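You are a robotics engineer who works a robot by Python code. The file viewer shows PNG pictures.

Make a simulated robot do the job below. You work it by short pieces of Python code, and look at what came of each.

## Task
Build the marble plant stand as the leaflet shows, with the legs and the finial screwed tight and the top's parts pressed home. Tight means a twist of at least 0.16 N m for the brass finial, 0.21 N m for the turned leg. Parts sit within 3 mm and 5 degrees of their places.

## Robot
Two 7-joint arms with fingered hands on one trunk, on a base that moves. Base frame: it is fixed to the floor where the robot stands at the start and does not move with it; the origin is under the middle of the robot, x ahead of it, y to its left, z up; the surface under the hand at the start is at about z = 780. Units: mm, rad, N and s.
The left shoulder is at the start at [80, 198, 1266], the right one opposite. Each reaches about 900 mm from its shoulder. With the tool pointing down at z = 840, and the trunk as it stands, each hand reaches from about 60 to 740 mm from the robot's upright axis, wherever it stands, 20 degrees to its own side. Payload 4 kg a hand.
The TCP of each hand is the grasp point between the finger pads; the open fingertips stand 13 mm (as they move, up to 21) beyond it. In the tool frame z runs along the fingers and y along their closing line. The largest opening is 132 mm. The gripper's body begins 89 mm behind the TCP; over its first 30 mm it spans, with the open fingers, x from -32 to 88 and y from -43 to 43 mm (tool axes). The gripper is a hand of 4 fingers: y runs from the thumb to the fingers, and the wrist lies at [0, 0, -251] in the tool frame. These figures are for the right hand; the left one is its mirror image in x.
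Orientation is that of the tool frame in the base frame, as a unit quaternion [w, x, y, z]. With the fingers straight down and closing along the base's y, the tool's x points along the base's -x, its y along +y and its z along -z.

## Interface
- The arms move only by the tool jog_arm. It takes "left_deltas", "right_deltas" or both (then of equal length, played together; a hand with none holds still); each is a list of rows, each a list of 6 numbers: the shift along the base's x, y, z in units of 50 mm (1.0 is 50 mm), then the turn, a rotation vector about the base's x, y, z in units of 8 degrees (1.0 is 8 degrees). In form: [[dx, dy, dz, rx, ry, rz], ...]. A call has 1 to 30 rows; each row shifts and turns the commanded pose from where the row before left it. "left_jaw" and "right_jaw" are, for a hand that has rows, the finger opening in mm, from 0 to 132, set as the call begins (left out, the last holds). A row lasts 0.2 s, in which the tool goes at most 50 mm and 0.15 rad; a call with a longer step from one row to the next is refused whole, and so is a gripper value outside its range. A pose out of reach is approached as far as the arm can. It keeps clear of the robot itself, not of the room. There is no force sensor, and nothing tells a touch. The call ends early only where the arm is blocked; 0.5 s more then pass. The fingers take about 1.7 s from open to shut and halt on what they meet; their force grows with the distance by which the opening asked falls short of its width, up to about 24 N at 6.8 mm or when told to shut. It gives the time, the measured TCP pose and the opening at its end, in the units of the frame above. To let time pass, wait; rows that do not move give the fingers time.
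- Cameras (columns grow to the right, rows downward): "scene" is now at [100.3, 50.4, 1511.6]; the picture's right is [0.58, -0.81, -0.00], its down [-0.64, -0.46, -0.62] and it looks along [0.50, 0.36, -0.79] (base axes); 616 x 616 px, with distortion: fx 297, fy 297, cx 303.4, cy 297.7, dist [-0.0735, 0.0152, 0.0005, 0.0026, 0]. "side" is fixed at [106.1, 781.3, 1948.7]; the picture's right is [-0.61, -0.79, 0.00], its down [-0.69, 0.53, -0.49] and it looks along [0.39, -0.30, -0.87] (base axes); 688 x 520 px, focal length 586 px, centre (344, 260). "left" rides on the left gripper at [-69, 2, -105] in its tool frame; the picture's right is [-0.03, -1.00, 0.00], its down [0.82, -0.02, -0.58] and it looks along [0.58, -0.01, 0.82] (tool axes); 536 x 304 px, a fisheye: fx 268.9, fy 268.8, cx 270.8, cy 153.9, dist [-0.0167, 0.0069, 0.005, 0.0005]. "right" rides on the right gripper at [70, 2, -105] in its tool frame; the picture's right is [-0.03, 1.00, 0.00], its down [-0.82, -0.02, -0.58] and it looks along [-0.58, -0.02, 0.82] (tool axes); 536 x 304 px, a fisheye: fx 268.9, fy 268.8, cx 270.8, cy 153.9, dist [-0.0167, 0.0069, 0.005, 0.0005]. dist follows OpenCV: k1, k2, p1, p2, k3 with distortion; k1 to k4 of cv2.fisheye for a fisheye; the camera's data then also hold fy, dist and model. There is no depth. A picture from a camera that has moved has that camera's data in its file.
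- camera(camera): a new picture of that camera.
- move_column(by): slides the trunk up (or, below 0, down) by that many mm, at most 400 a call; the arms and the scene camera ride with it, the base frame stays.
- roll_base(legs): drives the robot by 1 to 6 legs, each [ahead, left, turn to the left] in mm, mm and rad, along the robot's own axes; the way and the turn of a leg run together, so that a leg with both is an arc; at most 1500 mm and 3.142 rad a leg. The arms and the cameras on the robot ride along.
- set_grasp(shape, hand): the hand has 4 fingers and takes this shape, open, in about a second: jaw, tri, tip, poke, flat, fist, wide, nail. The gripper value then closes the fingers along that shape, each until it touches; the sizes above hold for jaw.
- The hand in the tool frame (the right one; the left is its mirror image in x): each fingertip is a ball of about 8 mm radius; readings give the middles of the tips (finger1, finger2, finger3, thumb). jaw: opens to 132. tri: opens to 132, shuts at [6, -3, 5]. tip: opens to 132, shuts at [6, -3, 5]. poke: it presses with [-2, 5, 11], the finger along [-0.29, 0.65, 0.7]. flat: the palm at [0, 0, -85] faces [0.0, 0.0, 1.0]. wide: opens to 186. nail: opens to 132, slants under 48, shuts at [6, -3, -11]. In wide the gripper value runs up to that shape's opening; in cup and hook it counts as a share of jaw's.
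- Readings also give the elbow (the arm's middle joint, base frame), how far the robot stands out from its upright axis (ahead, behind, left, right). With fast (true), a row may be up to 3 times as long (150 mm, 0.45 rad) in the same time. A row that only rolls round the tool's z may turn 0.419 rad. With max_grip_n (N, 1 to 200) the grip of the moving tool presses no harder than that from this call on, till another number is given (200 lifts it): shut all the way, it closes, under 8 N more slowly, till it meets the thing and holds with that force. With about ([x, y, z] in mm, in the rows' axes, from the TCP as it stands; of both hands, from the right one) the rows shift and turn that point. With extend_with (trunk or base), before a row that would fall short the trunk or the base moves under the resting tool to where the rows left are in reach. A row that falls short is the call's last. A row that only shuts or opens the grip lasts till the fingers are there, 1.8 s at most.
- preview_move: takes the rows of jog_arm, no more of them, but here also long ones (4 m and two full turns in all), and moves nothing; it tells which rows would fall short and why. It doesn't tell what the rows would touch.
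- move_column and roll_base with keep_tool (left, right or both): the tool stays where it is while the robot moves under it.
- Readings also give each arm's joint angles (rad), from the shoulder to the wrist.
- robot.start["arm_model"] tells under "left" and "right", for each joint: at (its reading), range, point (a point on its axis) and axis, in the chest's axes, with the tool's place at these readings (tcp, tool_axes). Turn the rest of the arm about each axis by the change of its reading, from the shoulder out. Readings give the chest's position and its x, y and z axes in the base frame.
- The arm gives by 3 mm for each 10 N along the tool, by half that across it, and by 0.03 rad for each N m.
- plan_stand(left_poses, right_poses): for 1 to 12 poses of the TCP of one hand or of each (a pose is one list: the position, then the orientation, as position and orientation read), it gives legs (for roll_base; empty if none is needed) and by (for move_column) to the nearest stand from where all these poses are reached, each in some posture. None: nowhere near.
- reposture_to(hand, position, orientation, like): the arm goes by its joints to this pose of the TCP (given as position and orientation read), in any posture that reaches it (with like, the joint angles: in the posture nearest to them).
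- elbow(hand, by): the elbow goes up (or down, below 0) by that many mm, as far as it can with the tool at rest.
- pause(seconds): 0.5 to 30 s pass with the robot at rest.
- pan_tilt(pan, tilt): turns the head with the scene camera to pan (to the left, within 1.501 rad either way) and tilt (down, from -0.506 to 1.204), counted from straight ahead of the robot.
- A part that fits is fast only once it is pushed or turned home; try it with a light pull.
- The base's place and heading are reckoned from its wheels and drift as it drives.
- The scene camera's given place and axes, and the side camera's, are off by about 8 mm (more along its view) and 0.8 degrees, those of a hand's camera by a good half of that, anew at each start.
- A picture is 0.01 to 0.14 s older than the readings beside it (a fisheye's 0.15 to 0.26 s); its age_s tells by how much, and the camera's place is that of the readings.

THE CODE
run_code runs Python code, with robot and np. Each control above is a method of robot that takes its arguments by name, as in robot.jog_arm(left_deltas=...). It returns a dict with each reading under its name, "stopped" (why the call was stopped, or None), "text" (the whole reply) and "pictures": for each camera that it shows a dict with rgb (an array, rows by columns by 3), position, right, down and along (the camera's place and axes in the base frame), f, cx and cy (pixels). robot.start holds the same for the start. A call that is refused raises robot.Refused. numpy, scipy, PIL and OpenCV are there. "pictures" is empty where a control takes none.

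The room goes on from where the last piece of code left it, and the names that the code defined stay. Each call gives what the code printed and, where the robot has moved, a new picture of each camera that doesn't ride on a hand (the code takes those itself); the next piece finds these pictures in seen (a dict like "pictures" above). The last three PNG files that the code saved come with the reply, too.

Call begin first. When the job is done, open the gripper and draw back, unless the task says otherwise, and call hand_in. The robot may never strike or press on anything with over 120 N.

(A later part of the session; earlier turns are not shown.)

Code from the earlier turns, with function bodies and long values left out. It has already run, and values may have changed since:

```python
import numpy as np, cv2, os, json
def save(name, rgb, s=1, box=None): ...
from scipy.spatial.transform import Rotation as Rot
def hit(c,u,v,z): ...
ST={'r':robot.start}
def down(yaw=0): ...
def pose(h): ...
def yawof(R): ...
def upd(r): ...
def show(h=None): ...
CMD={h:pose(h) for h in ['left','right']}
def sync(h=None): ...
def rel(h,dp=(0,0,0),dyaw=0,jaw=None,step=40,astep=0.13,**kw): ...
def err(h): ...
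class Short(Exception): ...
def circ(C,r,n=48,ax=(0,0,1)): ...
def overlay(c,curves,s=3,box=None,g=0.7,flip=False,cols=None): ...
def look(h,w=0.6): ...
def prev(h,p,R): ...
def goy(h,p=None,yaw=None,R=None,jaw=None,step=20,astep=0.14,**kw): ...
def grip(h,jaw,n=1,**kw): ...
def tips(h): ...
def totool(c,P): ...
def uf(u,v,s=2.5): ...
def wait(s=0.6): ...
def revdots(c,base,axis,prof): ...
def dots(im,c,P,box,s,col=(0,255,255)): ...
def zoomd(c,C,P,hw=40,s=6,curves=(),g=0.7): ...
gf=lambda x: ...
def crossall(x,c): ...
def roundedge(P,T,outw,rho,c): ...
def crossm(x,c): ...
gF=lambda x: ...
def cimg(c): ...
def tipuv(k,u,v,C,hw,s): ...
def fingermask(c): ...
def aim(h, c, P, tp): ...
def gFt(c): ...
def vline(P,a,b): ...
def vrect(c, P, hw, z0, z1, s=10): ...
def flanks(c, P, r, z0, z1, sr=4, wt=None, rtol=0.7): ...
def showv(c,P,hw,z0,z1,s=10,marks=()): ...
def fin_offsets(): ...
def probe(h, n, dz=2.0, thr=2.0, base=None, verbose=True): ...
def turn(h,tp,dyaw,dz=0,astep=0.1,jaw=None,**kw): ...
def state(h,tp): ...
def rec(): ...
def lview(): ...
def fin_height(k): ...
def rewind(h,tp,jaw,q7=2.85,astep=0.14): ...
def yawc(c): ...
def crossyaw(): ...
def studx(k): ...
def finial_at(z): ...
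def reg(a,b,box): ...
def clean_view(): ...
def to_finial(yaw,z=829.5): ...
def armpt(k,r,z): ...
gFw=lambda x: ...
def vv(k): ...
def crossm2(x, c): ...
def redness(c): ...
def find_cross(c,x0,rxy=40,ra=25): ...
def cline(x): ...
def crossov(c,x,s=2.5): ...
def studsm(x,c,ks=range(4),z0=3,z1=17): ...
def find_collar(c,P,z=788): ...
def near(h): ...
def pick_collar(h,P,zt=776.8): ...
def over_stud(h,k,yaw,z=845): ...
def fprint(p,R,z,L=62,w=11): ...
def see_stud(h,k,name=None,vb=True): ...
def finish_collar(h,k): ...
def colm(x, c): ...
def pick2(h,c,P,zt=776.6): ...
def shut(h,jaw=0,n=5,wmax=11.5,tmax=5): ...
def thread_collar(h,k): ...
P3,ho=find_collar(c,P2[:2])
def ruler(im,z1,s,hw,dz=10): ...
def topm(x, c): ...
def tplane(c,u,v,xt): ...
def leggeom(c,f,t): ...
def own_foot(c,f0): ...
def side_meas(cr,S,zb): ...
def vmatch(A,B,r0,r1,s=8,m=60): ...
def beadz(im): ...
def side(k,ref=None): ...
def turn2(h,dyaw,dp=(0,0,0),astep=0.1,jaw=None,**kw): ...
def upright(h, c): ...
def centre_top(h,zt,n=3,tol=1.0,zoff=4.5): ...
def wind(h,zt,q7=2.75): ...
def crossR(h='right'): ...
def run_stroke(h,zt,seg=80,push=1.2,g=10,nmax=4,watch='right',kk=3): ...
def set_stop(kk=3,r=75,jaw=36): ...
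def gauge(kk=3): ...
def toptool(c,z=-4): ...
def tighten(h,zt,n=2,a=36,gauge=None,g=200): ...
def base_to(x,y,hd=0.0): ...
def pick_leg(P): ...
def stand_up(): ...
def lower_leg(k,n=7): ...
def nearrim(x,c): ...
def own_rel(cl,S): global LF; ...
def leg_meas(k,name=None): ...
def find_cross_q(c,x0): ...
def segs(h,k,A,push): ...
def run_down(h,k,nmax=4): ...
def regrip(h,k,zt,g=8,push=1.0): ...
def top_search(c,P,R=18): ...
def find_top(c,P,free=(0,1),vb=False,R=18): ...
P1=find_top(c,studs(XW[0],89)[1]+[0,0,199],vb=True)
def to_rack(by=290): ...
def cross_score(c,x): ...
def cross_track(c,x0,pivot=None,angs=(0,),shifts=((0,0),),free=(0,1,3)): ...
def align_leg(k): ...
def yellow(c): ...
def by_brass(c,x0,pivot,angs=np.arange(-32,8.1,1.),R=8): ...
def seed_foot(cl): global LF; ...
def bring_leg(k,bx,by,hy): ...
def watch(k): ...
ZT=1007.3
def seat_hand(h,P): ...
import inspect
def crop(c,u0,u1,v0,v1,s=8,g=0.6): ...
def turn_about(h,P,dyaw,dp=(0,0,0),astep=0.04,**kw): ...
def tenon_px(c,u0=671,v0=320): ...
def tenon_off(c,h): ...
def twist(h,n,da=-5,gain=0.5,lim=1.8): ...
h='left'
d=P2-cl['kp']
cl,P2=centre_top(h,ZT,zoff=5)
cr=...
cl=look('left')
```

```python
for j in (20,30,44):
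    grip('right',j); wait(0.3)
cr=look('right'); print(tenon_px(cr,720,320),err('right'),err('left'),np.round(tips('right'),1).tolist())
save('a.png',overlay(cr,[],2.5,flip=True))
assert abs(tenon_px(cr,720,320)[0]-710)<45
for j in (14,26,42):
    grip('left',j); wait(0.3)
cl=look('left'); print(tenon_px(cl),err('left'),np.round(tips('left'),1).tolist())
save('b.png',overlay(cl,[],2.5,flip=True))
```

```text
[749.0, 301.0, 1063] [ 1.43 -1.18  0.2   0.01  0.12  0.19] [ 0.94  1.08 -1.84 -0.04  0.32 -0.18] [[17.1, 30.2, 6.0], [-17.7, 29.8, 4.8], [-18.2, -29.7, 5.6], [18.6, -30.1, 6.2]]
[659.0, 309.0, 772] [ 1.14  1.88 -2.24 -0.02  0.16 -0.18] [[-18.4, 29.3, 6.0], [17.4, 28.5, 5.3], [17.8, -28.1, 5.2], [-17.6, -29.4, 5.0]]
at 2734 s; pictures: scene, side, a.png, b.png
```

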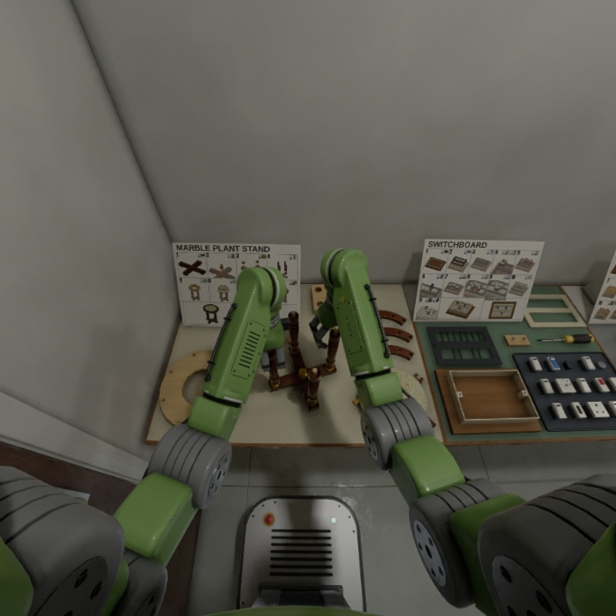

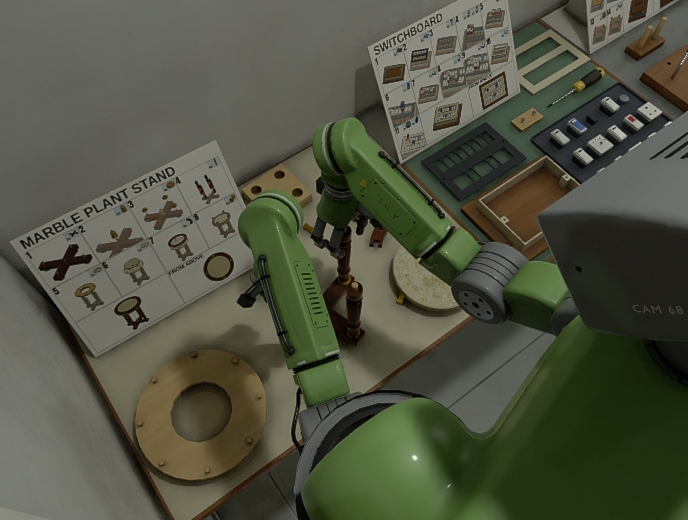

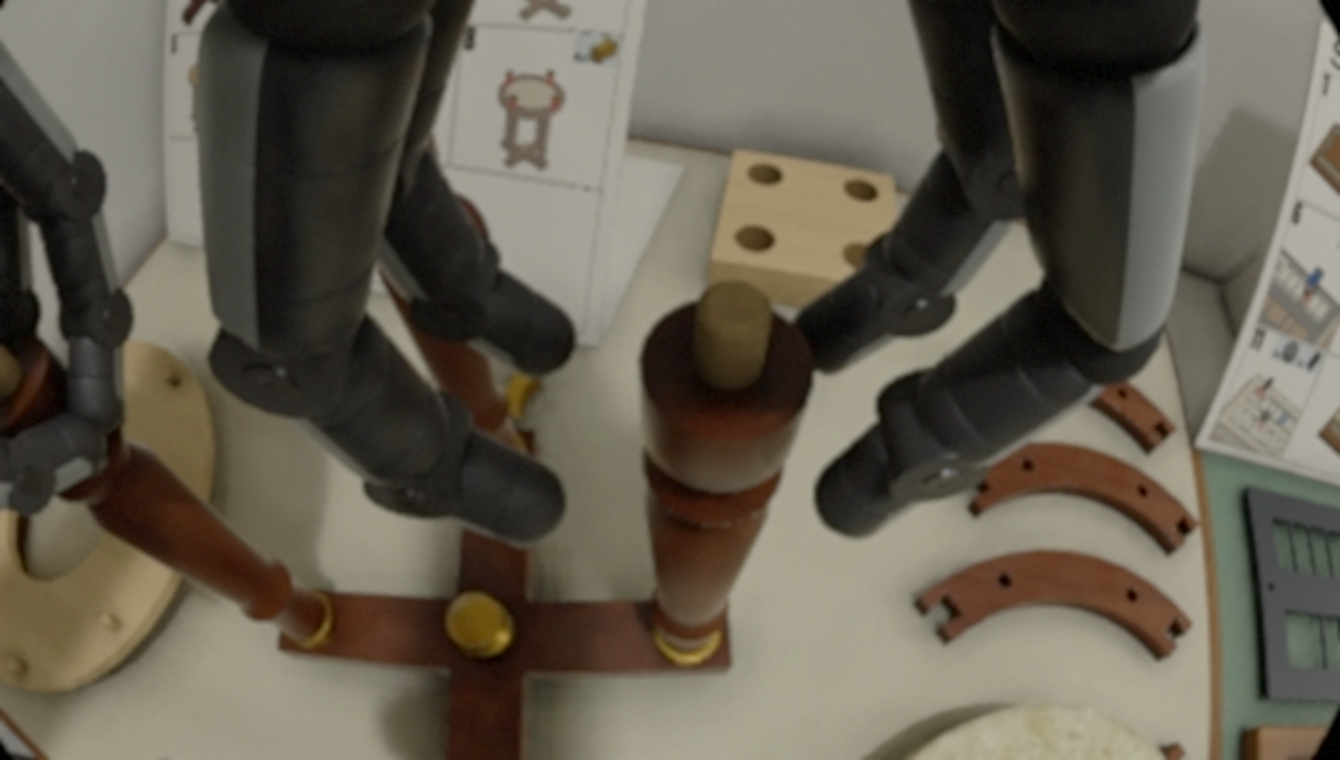

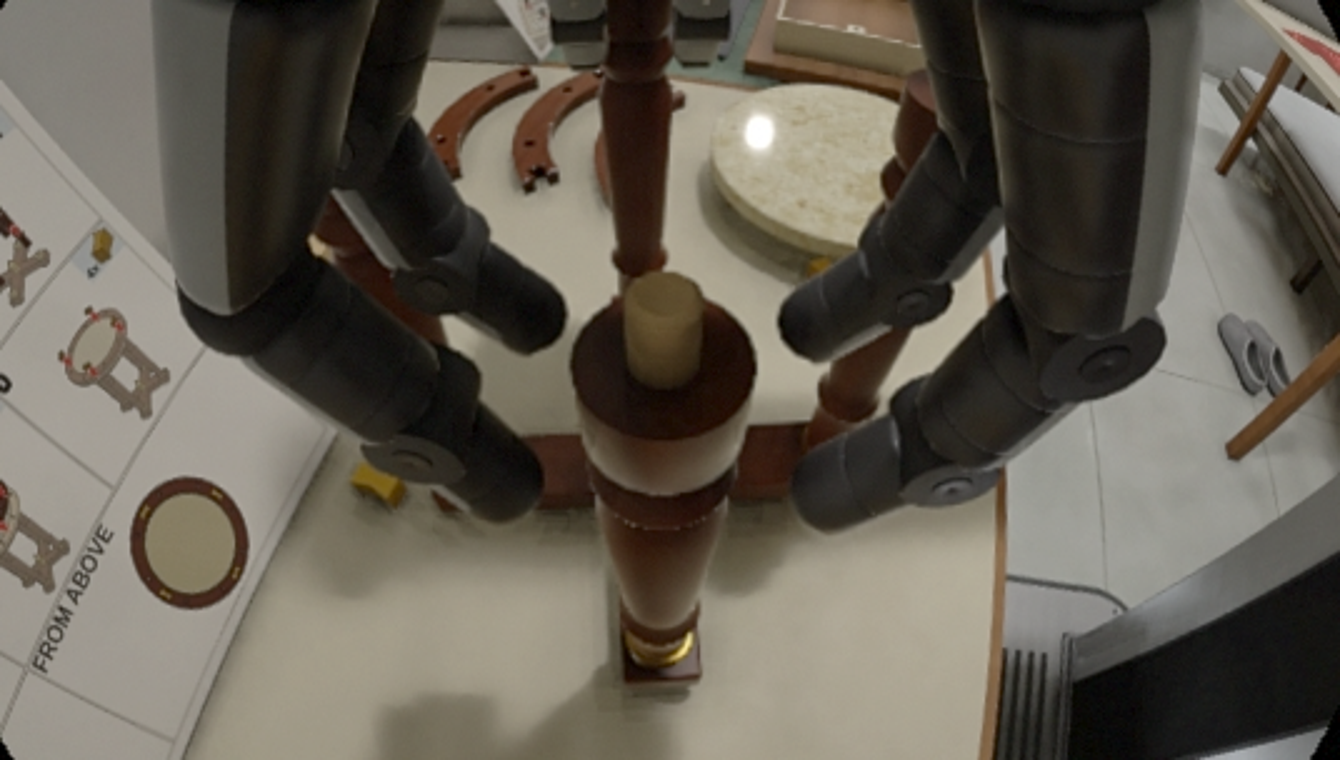

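```python
sync()
for h in ('right','left'):
    rel(h,[0,0,1053-pose(h)[0][2]],step=5)
wait(0.3); show()
goy('right',[500,440,1053],45,step=10,astep=0.1); 
goy('left',[600,600,1053],70,step=10,astep=0.1)
goy('right',[460,493,1053],62,step=10,astep=0.1); wait(0.3)
print(prev('left',[630,544,1053],down(62)))
show()
```

```text
left [ 520.5  600.8 1053.7] yaw 102.8 z [-0.003, -0.0, -1.0] w 41.2 jaw q [-0.3, -0.25, 1.29, 0.95, 2.05, 2.63, -0.57]
right [ 573.7  443.  1055.9] yaw 17.1 z [-0.005, 0.003, -1.0] w 42.4 jaw q [-0.25, 0.06, 0.97, 0.98, 2.0, 2.7, 0.37]
base [44.5, 522.4, -0.001] chest [44.2, 525.2, 1433.9] t 2739.7 out [594.0, 275.0, 283.0, 280.0]
every row is in reach
left fingertips at the last pose, as now bent (base frame): [[611.0, 573.0, 1048.0], [595.0, 541.0, 1049.0], [646.0, 514.0, 1049.0], [663.0, 546.0, 1049.0]]
None
left [ 598.7  598.8 1055.5] yaw 70.0 z [-0.002, -0.001, -1.0] w 41.2 jaw q [-0.25, 0.12, 1.11, 0.66, 2.21, 2.43, -1.02]
right [ 458.2  492.3 1050.9] yaw 61.7 z [0.009, 0.005, -1.0] w 42.4 jaw q [-0.46, -0.49, 1.41, 1.06, 2.08, 2.6, -0.12]
base [44.5, 522.4, -0.001] chest [43.9, 525.6, 1432.6] t 2746.8 out [631.0, 275.0, 280.0, 308.0]
at 2747 s; pictures: scene, side
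```

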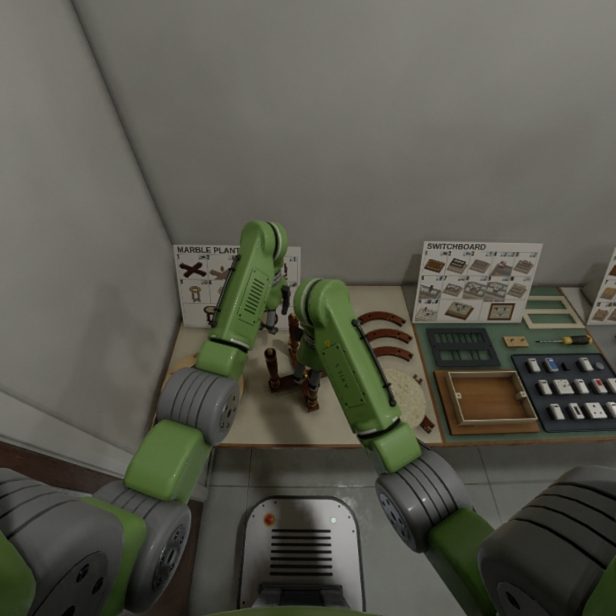

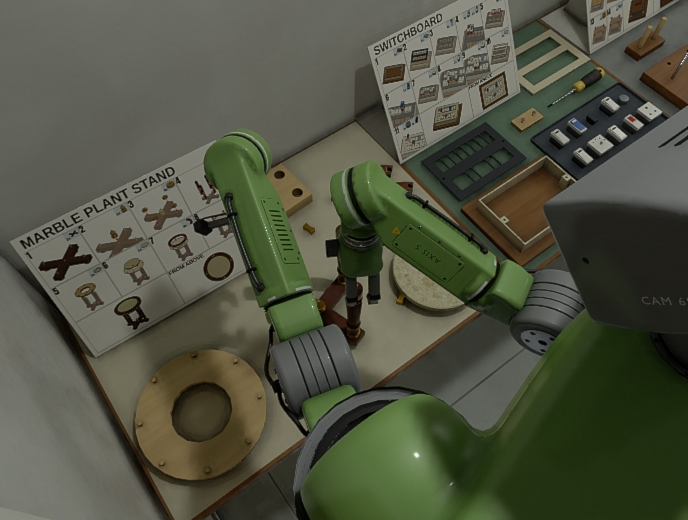

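```python
goy('left',[630,546,1053],62,step=8,astep=0.1); wait(0.3)
cl=look('left'); cr=look('right')
P1=find_top(cl,[630,544,ZT],vb=True); P3=find_top(cr,[460,494,ZT],vb=True)
save('a.png',overlay(cl,[circ(P1,15)],2.5,flip=True));save('b.png',overlay(cr,[circ(P3,15)],2.5,flip=True)); show()
```

```text
search [ 632.98  547.2  1007.3 ] score 1.23 fit [ 632.67  548.05 1007.3 ]
Traceback (most recent call last):
  File "code205", line 3, in <module>
    P1=find_top(cl,[630,544,ZT],vb=True); P3=find_top(cr,[460,494,ZT],vb=True)
  File "code164", line 15, in find_top
    if s<1.25: save('a.png',overlay(c,[circ(y,15)],2.5,flip=True)); raise Exception('no leg top (score %.2f)'%s)
                                                                    ^^^^^^^^^^^^^^^^^^^^^^^^^^^^^^^^^^^^^^^^^^^^
Exception: no leg top (score 1.23)
at 2751 s; pictures: scene, side, a.png
```

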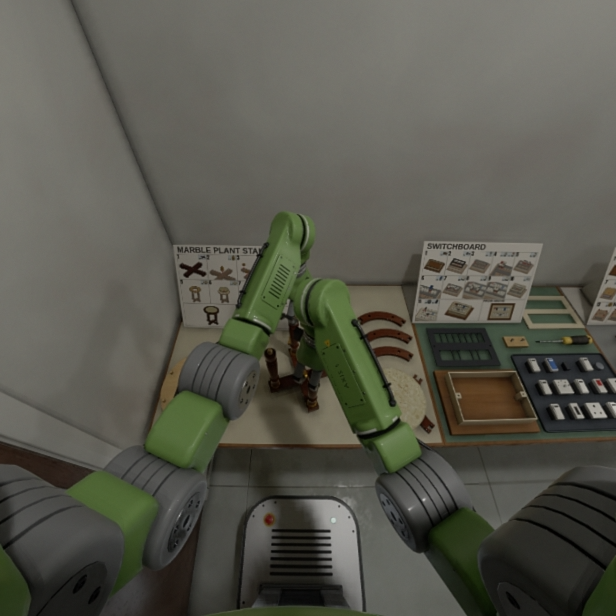

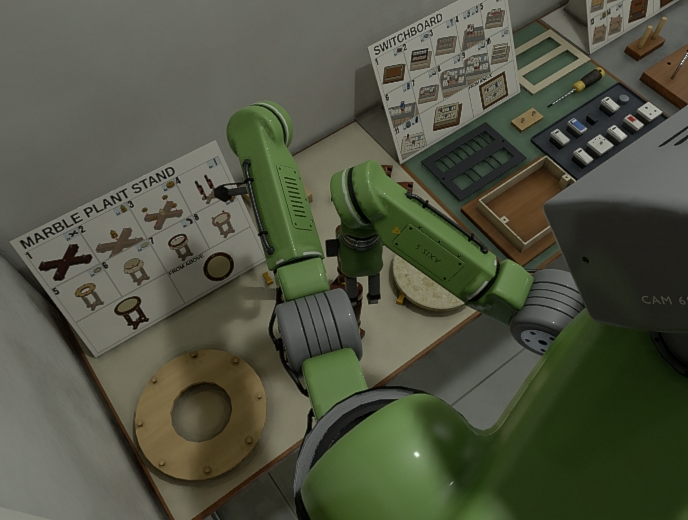

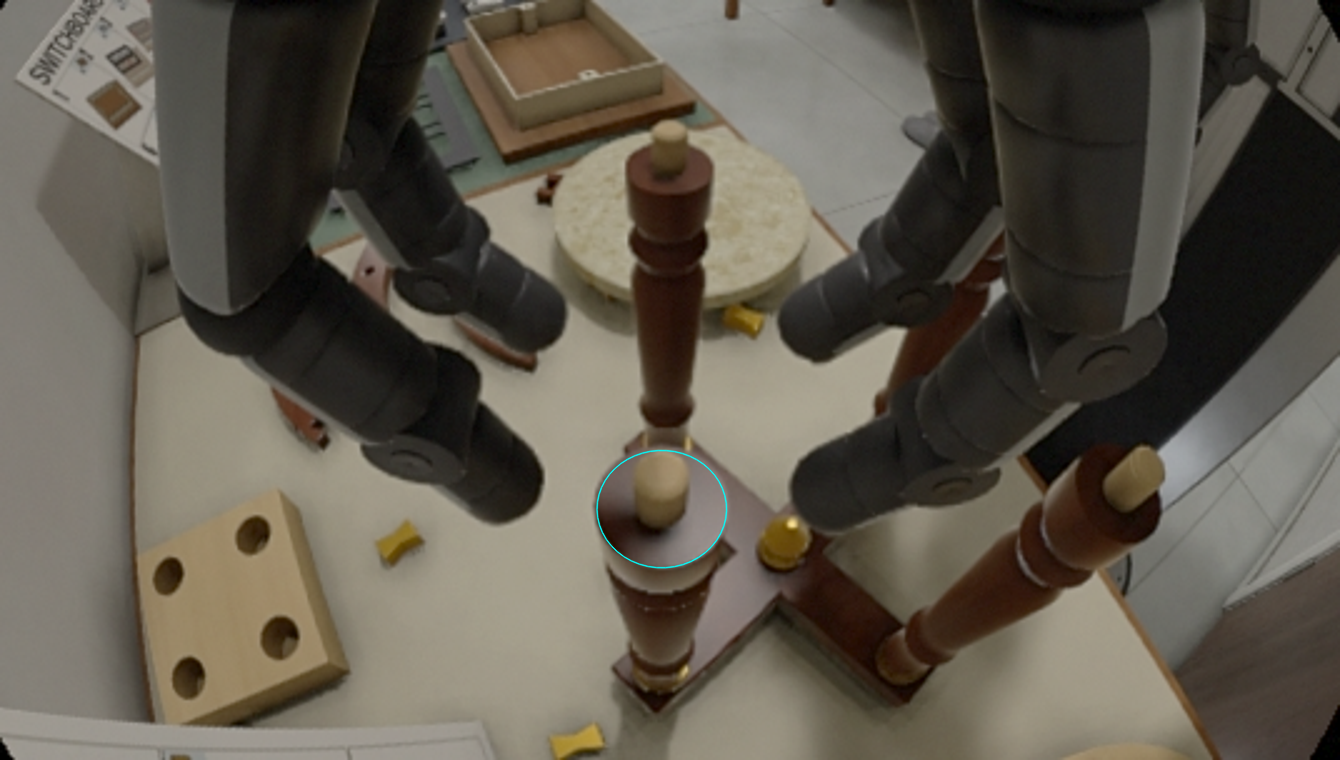

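```python
src=inspect.getsource(find_top).replace('s<1.25','s<1.1'); exec(src)
P1=np.array([632.7,548,ZT]); P3=find_top(cr,[460,494,ZT],vb=True)
save('c.png',overlay(cr,[circ(P3,15)],2.5,flip=True))
cr,P3=seat_hand('right',P3)
cl,P1=seat_hand('left',P1)
cr=look('right'); P3=find_top(cr,P3); print(totool(cr,P3),np.linalg.norm(P1-P3))
save('a.png',overlay(cl,[circ(P1,15)],2.5,flip=True));save('b.png',overlay(cr,[circ(P3,15)],2.5,flip=True)); show()
```

```text
search [ 465.67  492.96 1007.3 ] score 1.98 fit [ 466.1   493.41 1007.3 ]
right top [ 465.99  494.74 1007.3 ] tool [ 0.62 -0.56 -5.09]
left top [ 632.94  547.16 1007.3 ] tool [ 0.14 -0.58 -5.45]
[ 0.92 -0.63 -5.09] 175.1494376096011
left [ 632.3  547.5 1001.2] yaw 62.5 z [0.001, -0.002, -1.0] w 41.2 jaw q [-0.33, 0.39, 0.75, 0.6, 2.4, 2.15, -0.9]
right [ 465.9  495.3 1002. ] yaw 61.8 z [0.005, 0.003, -1.0] w 42.4 jaw q [-0.46, -0.4, 1.2, 1.11, 2.2, 2.44, 0.01]
base [44.5, 522.4, -0.001] chest [43.9, 524.2, 1433.0] t 2761.5 out [663.0, 275.0, 284.0, 303.0]
at 2762 s; pictures: scene, side, c.png, a.png, b.png
```

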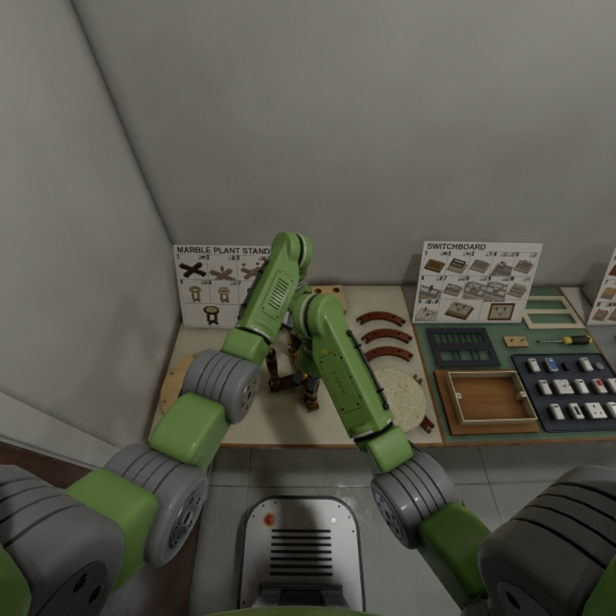

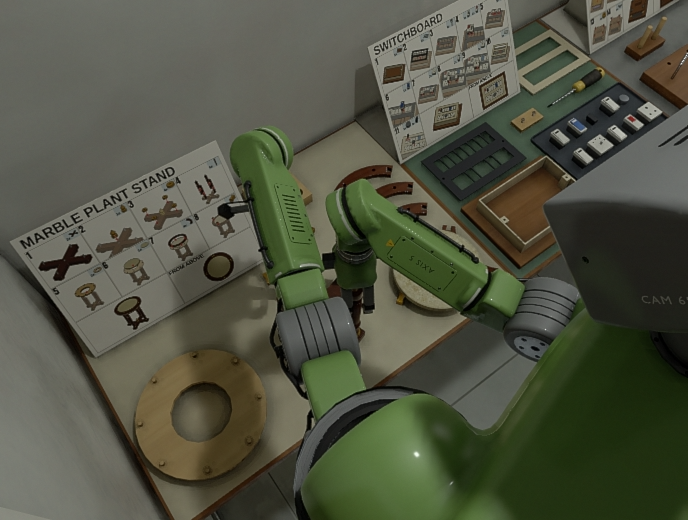

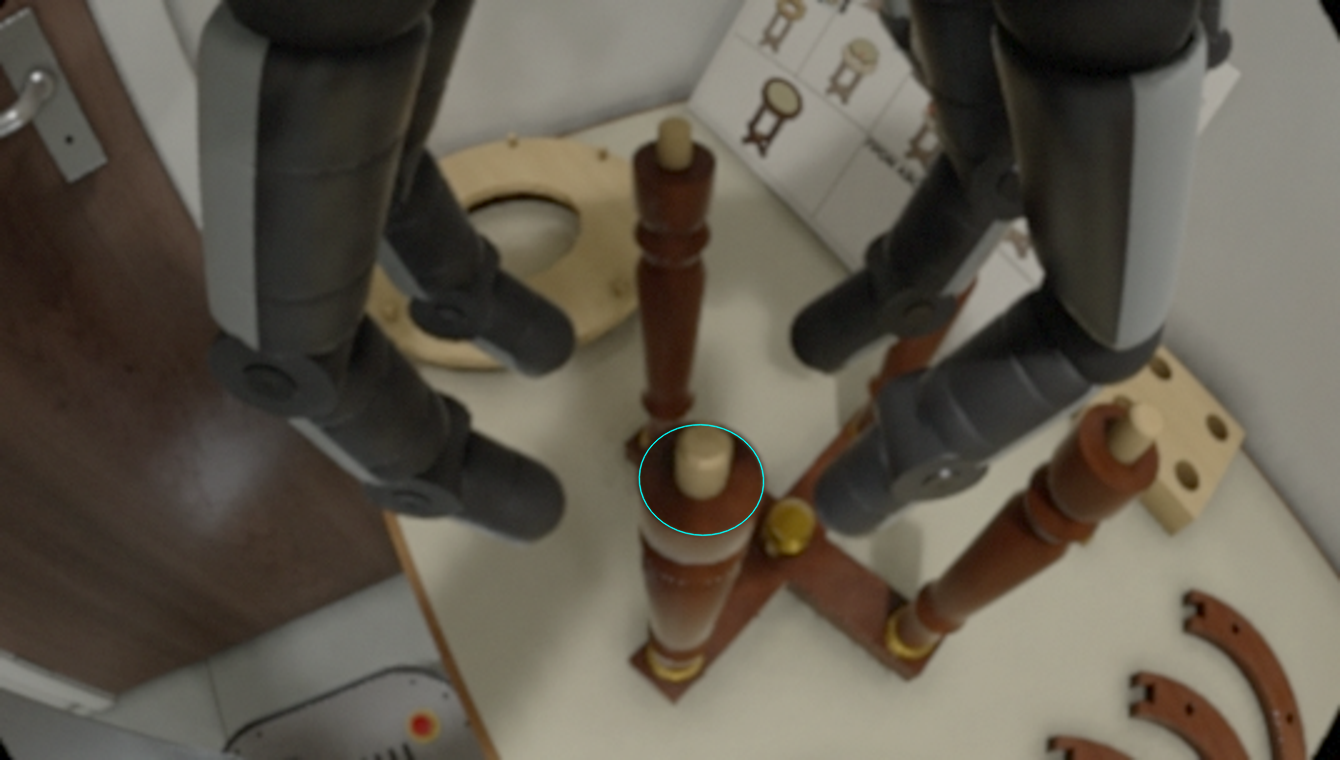

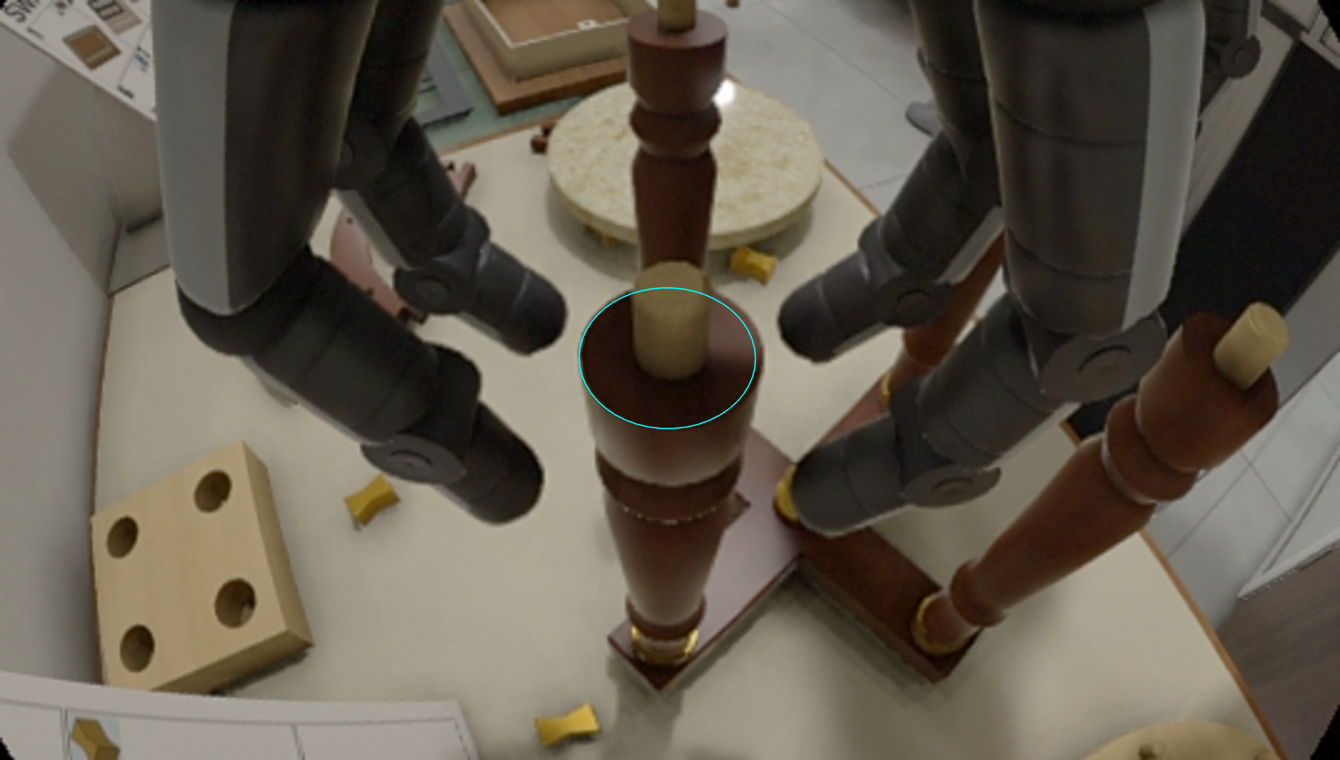

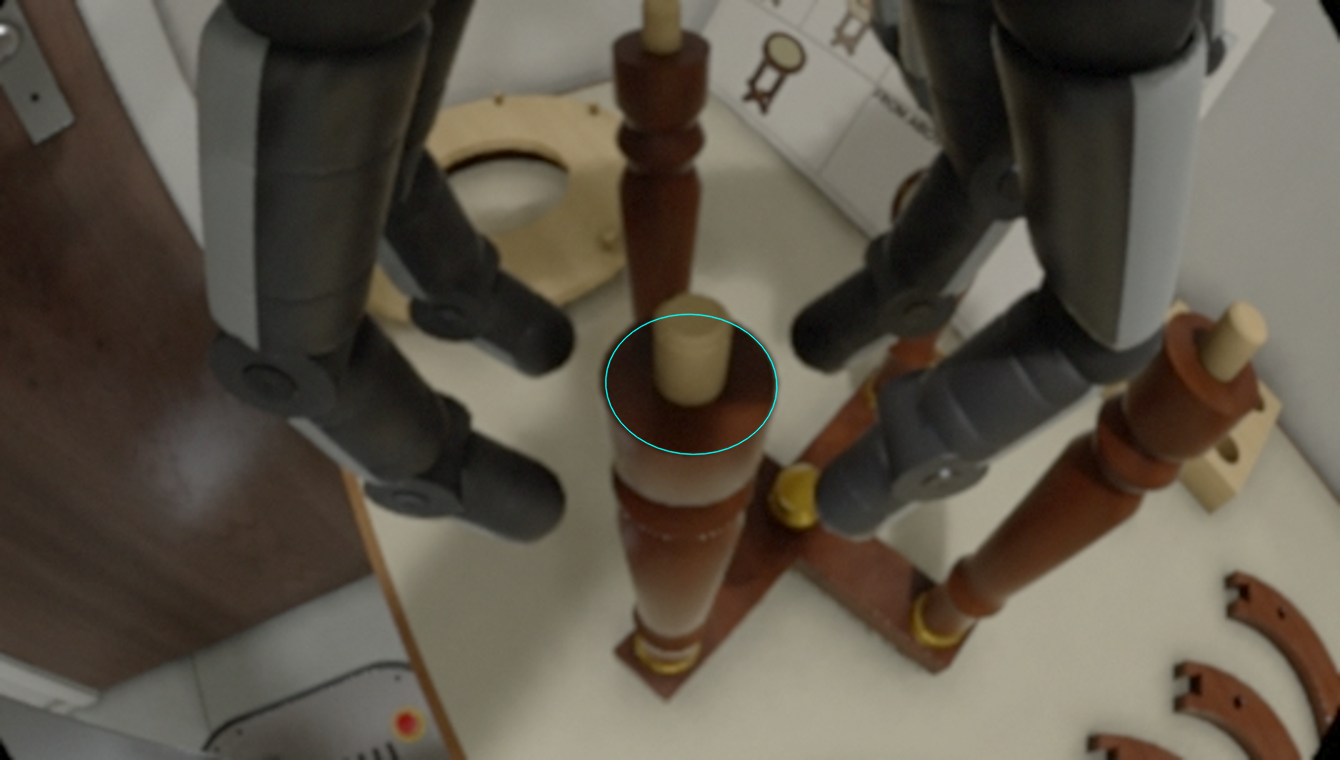

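```python
def both(dl,dr,jl=None,jr=None,**kw):
    a={'left_deltas':dl,'right_deltas':dr}
    if jl is not None: a['left_jaw']=float(jl)
    if jr is not None: a['right_jaw']=float(jr)
    r=upd(robot.jog_arm(**a,**kw))
    odd=[l for l in r['text'].split('\n') if not any(l.startswith(k) for k in ('time_s','left_','right_','trunk travel','robot x','stands out','chest ','head pan','left joints allow','right joints allow'))]
    if odd: print('NOTE:',odd)
    if r.get('stopped') or 'out of reach' in r['text']:
        sync(); raise Short(str(r.get('stopped'))+str(odd))
    for h,rows in (('left',dl),('right',dr)):
        p,R=CMD[h]
        for w in rows:
            p=p+np.array(w[:3])*50; R=Rot.from_rotvec(np.array(w[3:])*np.radians(8)).as_matrix()@R
        CMD[h]=(p,R)
    return r
Z6=[[0.,0,0,0,0,0]]
sync()
both(Z6,Z6,0,0,max_grip_n=10); wait(1.5); both(Z6,Z6,0,0,max_grip_n=20); wait(1.0)
cl=look('left'); cr=look('right'); print(ST['r']['left_width'],ST['r']['right_width'],tenon_off(cl,'left'),tenon_off(cr,'right'),err('left'),err('right'))
def twist(h,n,da=-5,gain=0.4,lim=1.0,maxoff=3.5,goal=0.62):
    o='left' if h=='right' else 'right'; c=look(h); k=0
    for i in range(n):
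        y=tenon_off(c,h)
        if y is None or abs(y)>maxoff: print('off centre',y); break
        s=float(np.clip(gain*y,-lim,lim)); dp=CMD[h][1][:,1]*s; dp[2]=0
        turn2(h,da,dp,astep=0.03); c=look(h)
        print('yaw %.0f lag %.2f other %.2f off'%(yawof(pose(h)[1]),err(h)[5],err(o)[5]),tenon_off(c,h),err(h)[:3],err(o)[:3])
        k+=err(h)[5]>goal
        if k>=3: break
    return c
cl=twist('left',6); cr=look('right'); print(tenon_off(cr,'right'))
save('a.png',overlay(cl,[],2.5,flip=True));save('b.png',overlay(cr,[],2.5,flip=True))
```

```text
6.6 5.5 -0.1694915254237288 0.3389830508474576 [ 1.   -0.8  -0.1  -0.06  0.1  -0.51] [ 1.8   1.3   0.2   0.    0.   -0.16]
yaw 57 lag -0.29 other -0.16 off -1.0169491525423728 [ 0.14  0.53 -0.7 ] [0.7 0.5 0.2]
yaw 52 lag -0.16 other 0.00 off -1.3559322033898304 [ 0.6  -0.35 -0.9 ] [0.9 0.6 0.2]
yaw 47 lag -0.13 other -0.16 off -1.0169491525423728 [ 0.57  0.08 -0.2 ] [1.1 0.7 0.2]
yaw 43 lag 0.04 other -0.16 off -1.1864406779661016 [-0.53 -0.55 -0.9 ] [0.8 0.7 0. ]
yaw 38 lag 0.19 other -0.16 off -1.694915254237288 [ 0.25 -0.8  -0.1 ] [1.1 0.8 0.2]
yaw 32 lag -0.11 other -0.16 off -2.2033898305084745 [-1.07 -0.16  0.1 ] [ 1.6 -0.1  0.1]
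-0.1694915254237288
at 2780 s; pictures: scene, side, a.png, b.png
```

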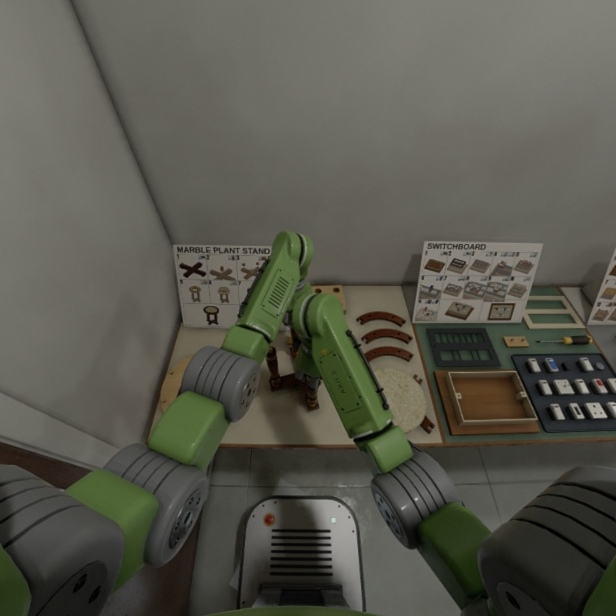

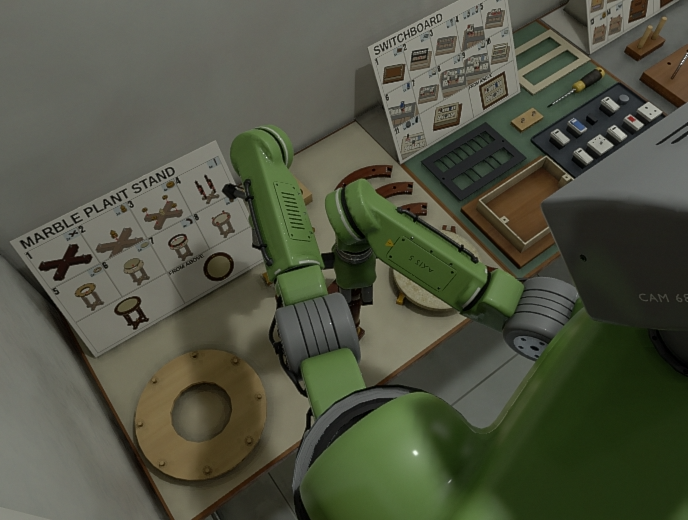

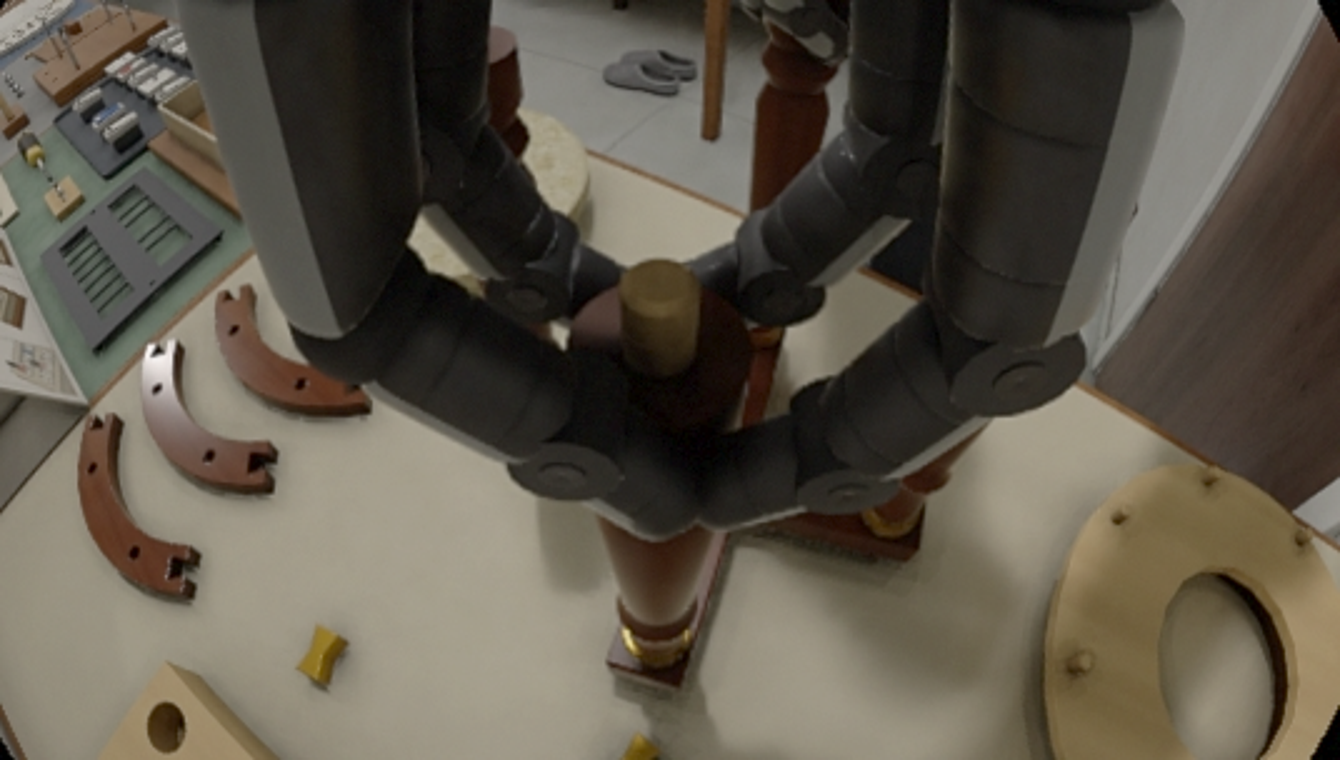

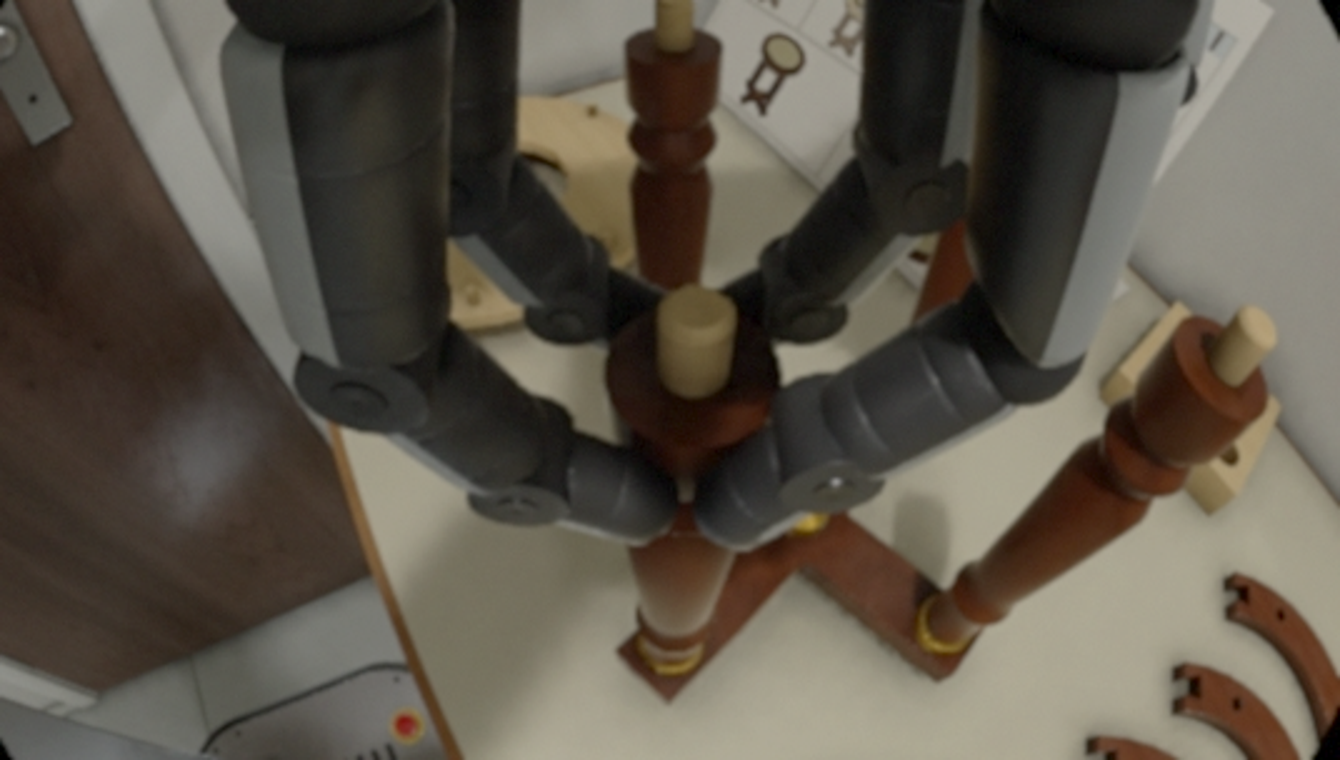

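```python
cr=twist('right',5,goal=0.5); cl=look('left'); print(tenon_off(cl,'left'))
save('a.png',overlay(cl,[],2.5,flip=True));save('b.png',overlay(cr,[],2.5,flip=True))
```

```text
yaw 57 lag 0.22 other -0.11 off -1.0169491525423728 [1.34 0.23 0.6 ] [-0.57 -0.26  0.3 ]
yaw 52 lag 0.46 other -0.11 off -1.3559322033898304 [1.2  0.96 1.3 ] [-0.67 -0.36  0.3 ]
yaw 47 lag 0.28 other -0.11 off -1.3559322033898304 [0.37 1.29 0.5 ] [-0.27 -0.16  0.3 ]
yaw 42 lag 0.45 other -0.11 off -1.1864406779661016 [ 0.48 -0.34  0.  ] [-0.47 -0.36  0.2 ]
yaw 37 lag 0.70 other -0.25 off -1.3559322033898304 [0.36 0.32 0.3 ] [-0.47 -0.26  0.3 ]
-2.0338983050847457
at 2790 s; pictures: scene, side, a.png, b.png
```

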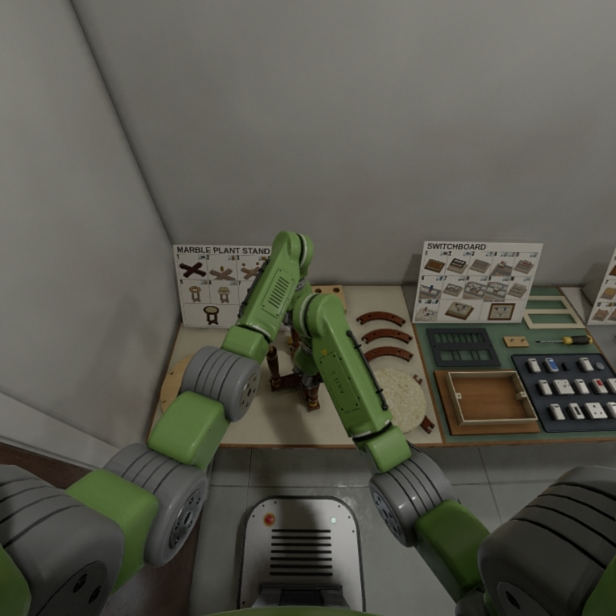

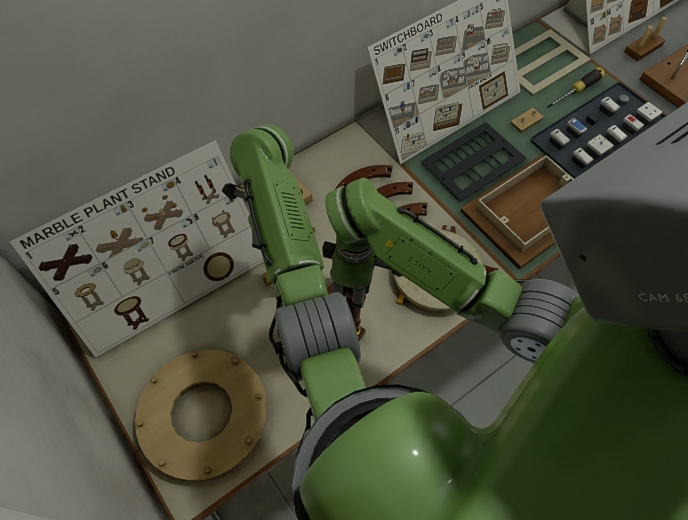

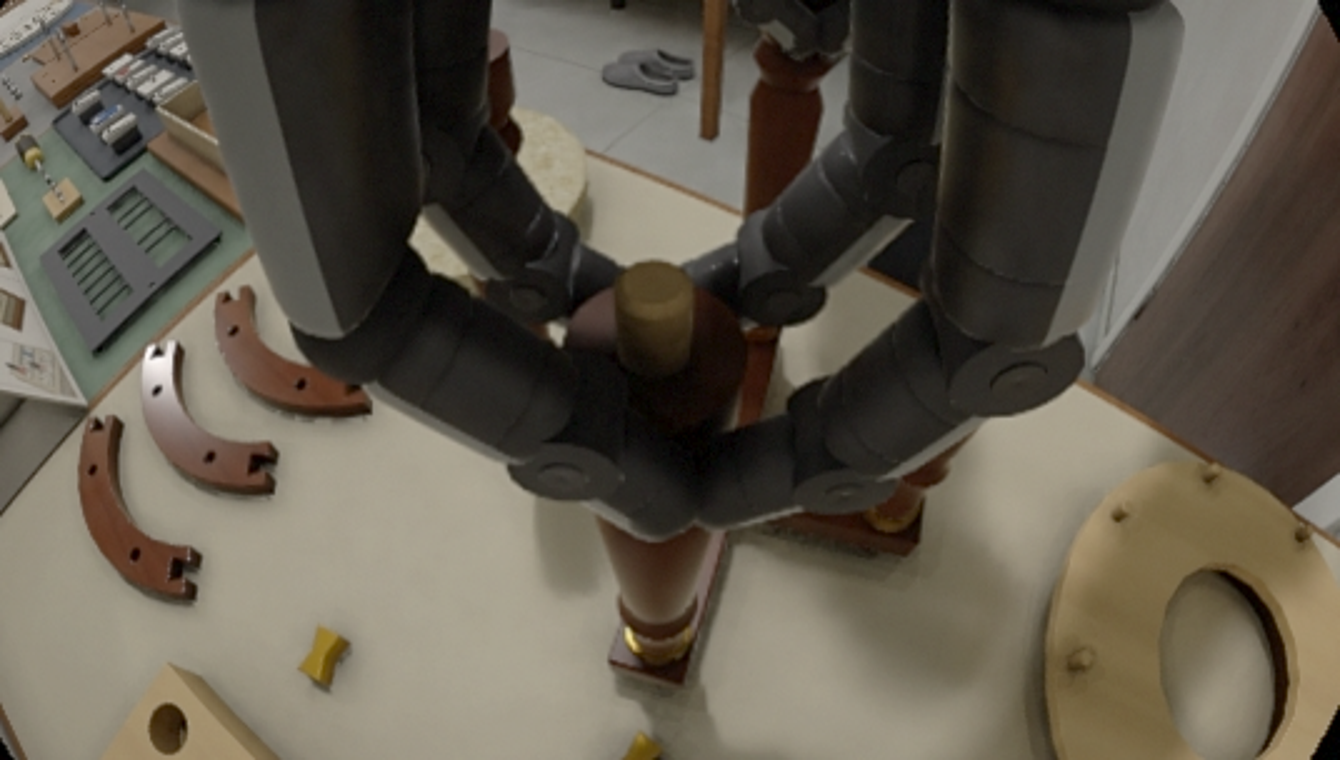

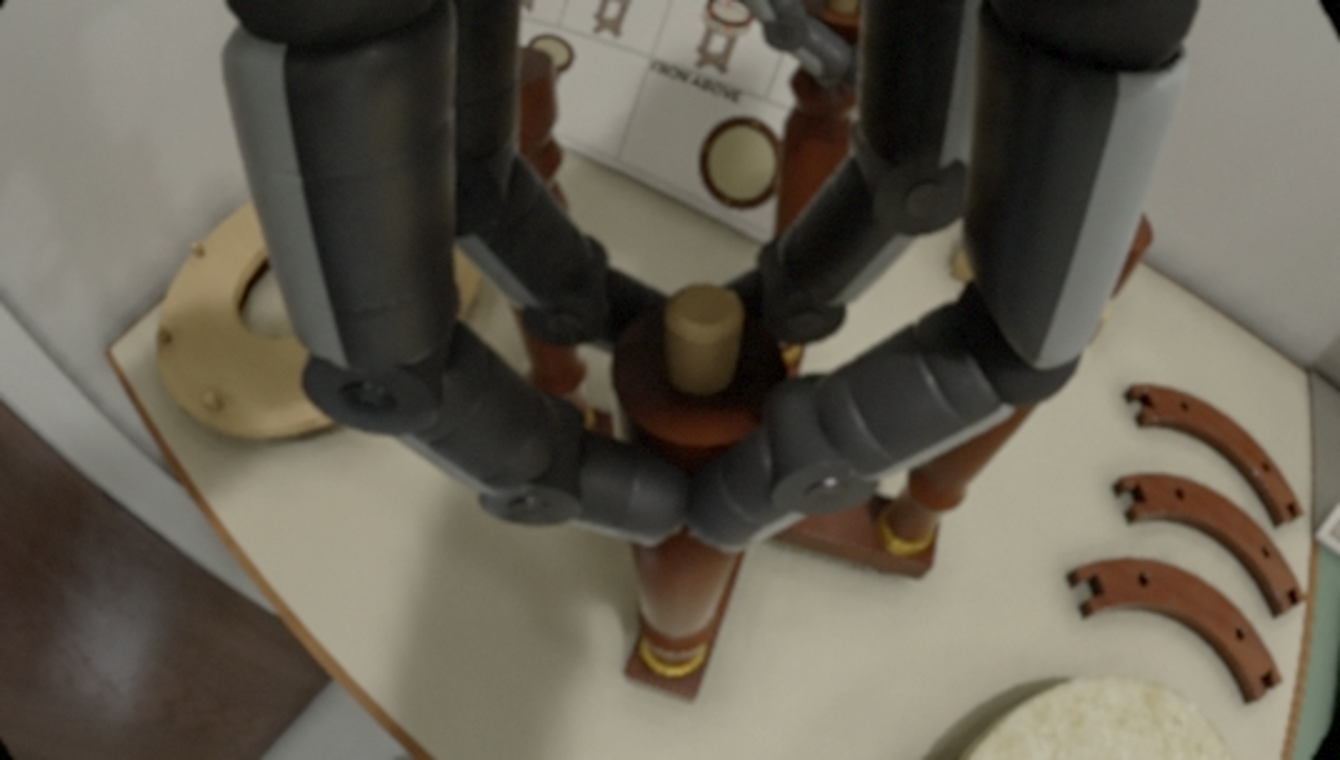

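```python
cr=twist('right',2,goal=5)
cl=twist('left',3,goal=5,gain=0.6,maxoff=3.2)
e0=(err('left')[5],err('right')[5])
for j in (10,20,42):
    both(Z6,Z6,j,j); wait(0.3); 
    cl=look('left',0.3); cr=look('right',0.3); print(j,tenon_off(cl,'left'),tenon_off(cr,'right'),err('left'),err('right'))
    if j<40 and (abs(tenon_off(cl,'left') or 0)>7 or abs(tenon_off(cr,'right') or 0)>7): break
print('spring-back',e0[0]-err('left')[5],e0[1]-err('right')[5])
save('a.png',overlay(cl,[],2.5,flip=True));save('b.png',overlay(cr,[],2.5,flip=True))
```

```text
yaw 32 lag 0.41 other -0.25 off -0.847457627118644 [1.1  0.51 1.5 ] [ 0.73 -0.66 -1.1 ]
yaw 27 lag 0.32 other -0.25 off -1.5254237288135593 [1.32 1.29 1.2 ] [ 1.13 -0.46 -1.  ]
yaw 28 lag 0.03 other 0.21 off -3.2203389830508473 [ 0.7  -0.91 -1.3 ] [1.12 1.39 1.2 ]
off centre -3.2203389830508473
10 -2.8813559322033897 -2.711864406779661 [-0.8  -0.51  0.4   0.23  0.02 -0.33] [ 0.52 -1.01  0.    0.1   0.01 -0.15]
20 -4.576271186440677 -9.661016949152541 [-0.9   0.09 -0.7   0.23  0.02 -0.45] [ 0.02  0.79  1.9  -0.03  0.09 -0.26]
spring-back 0.4726124225357201 0.47317904630892027
at 2803 s; pictures: scene, side, a.png, b.png
```

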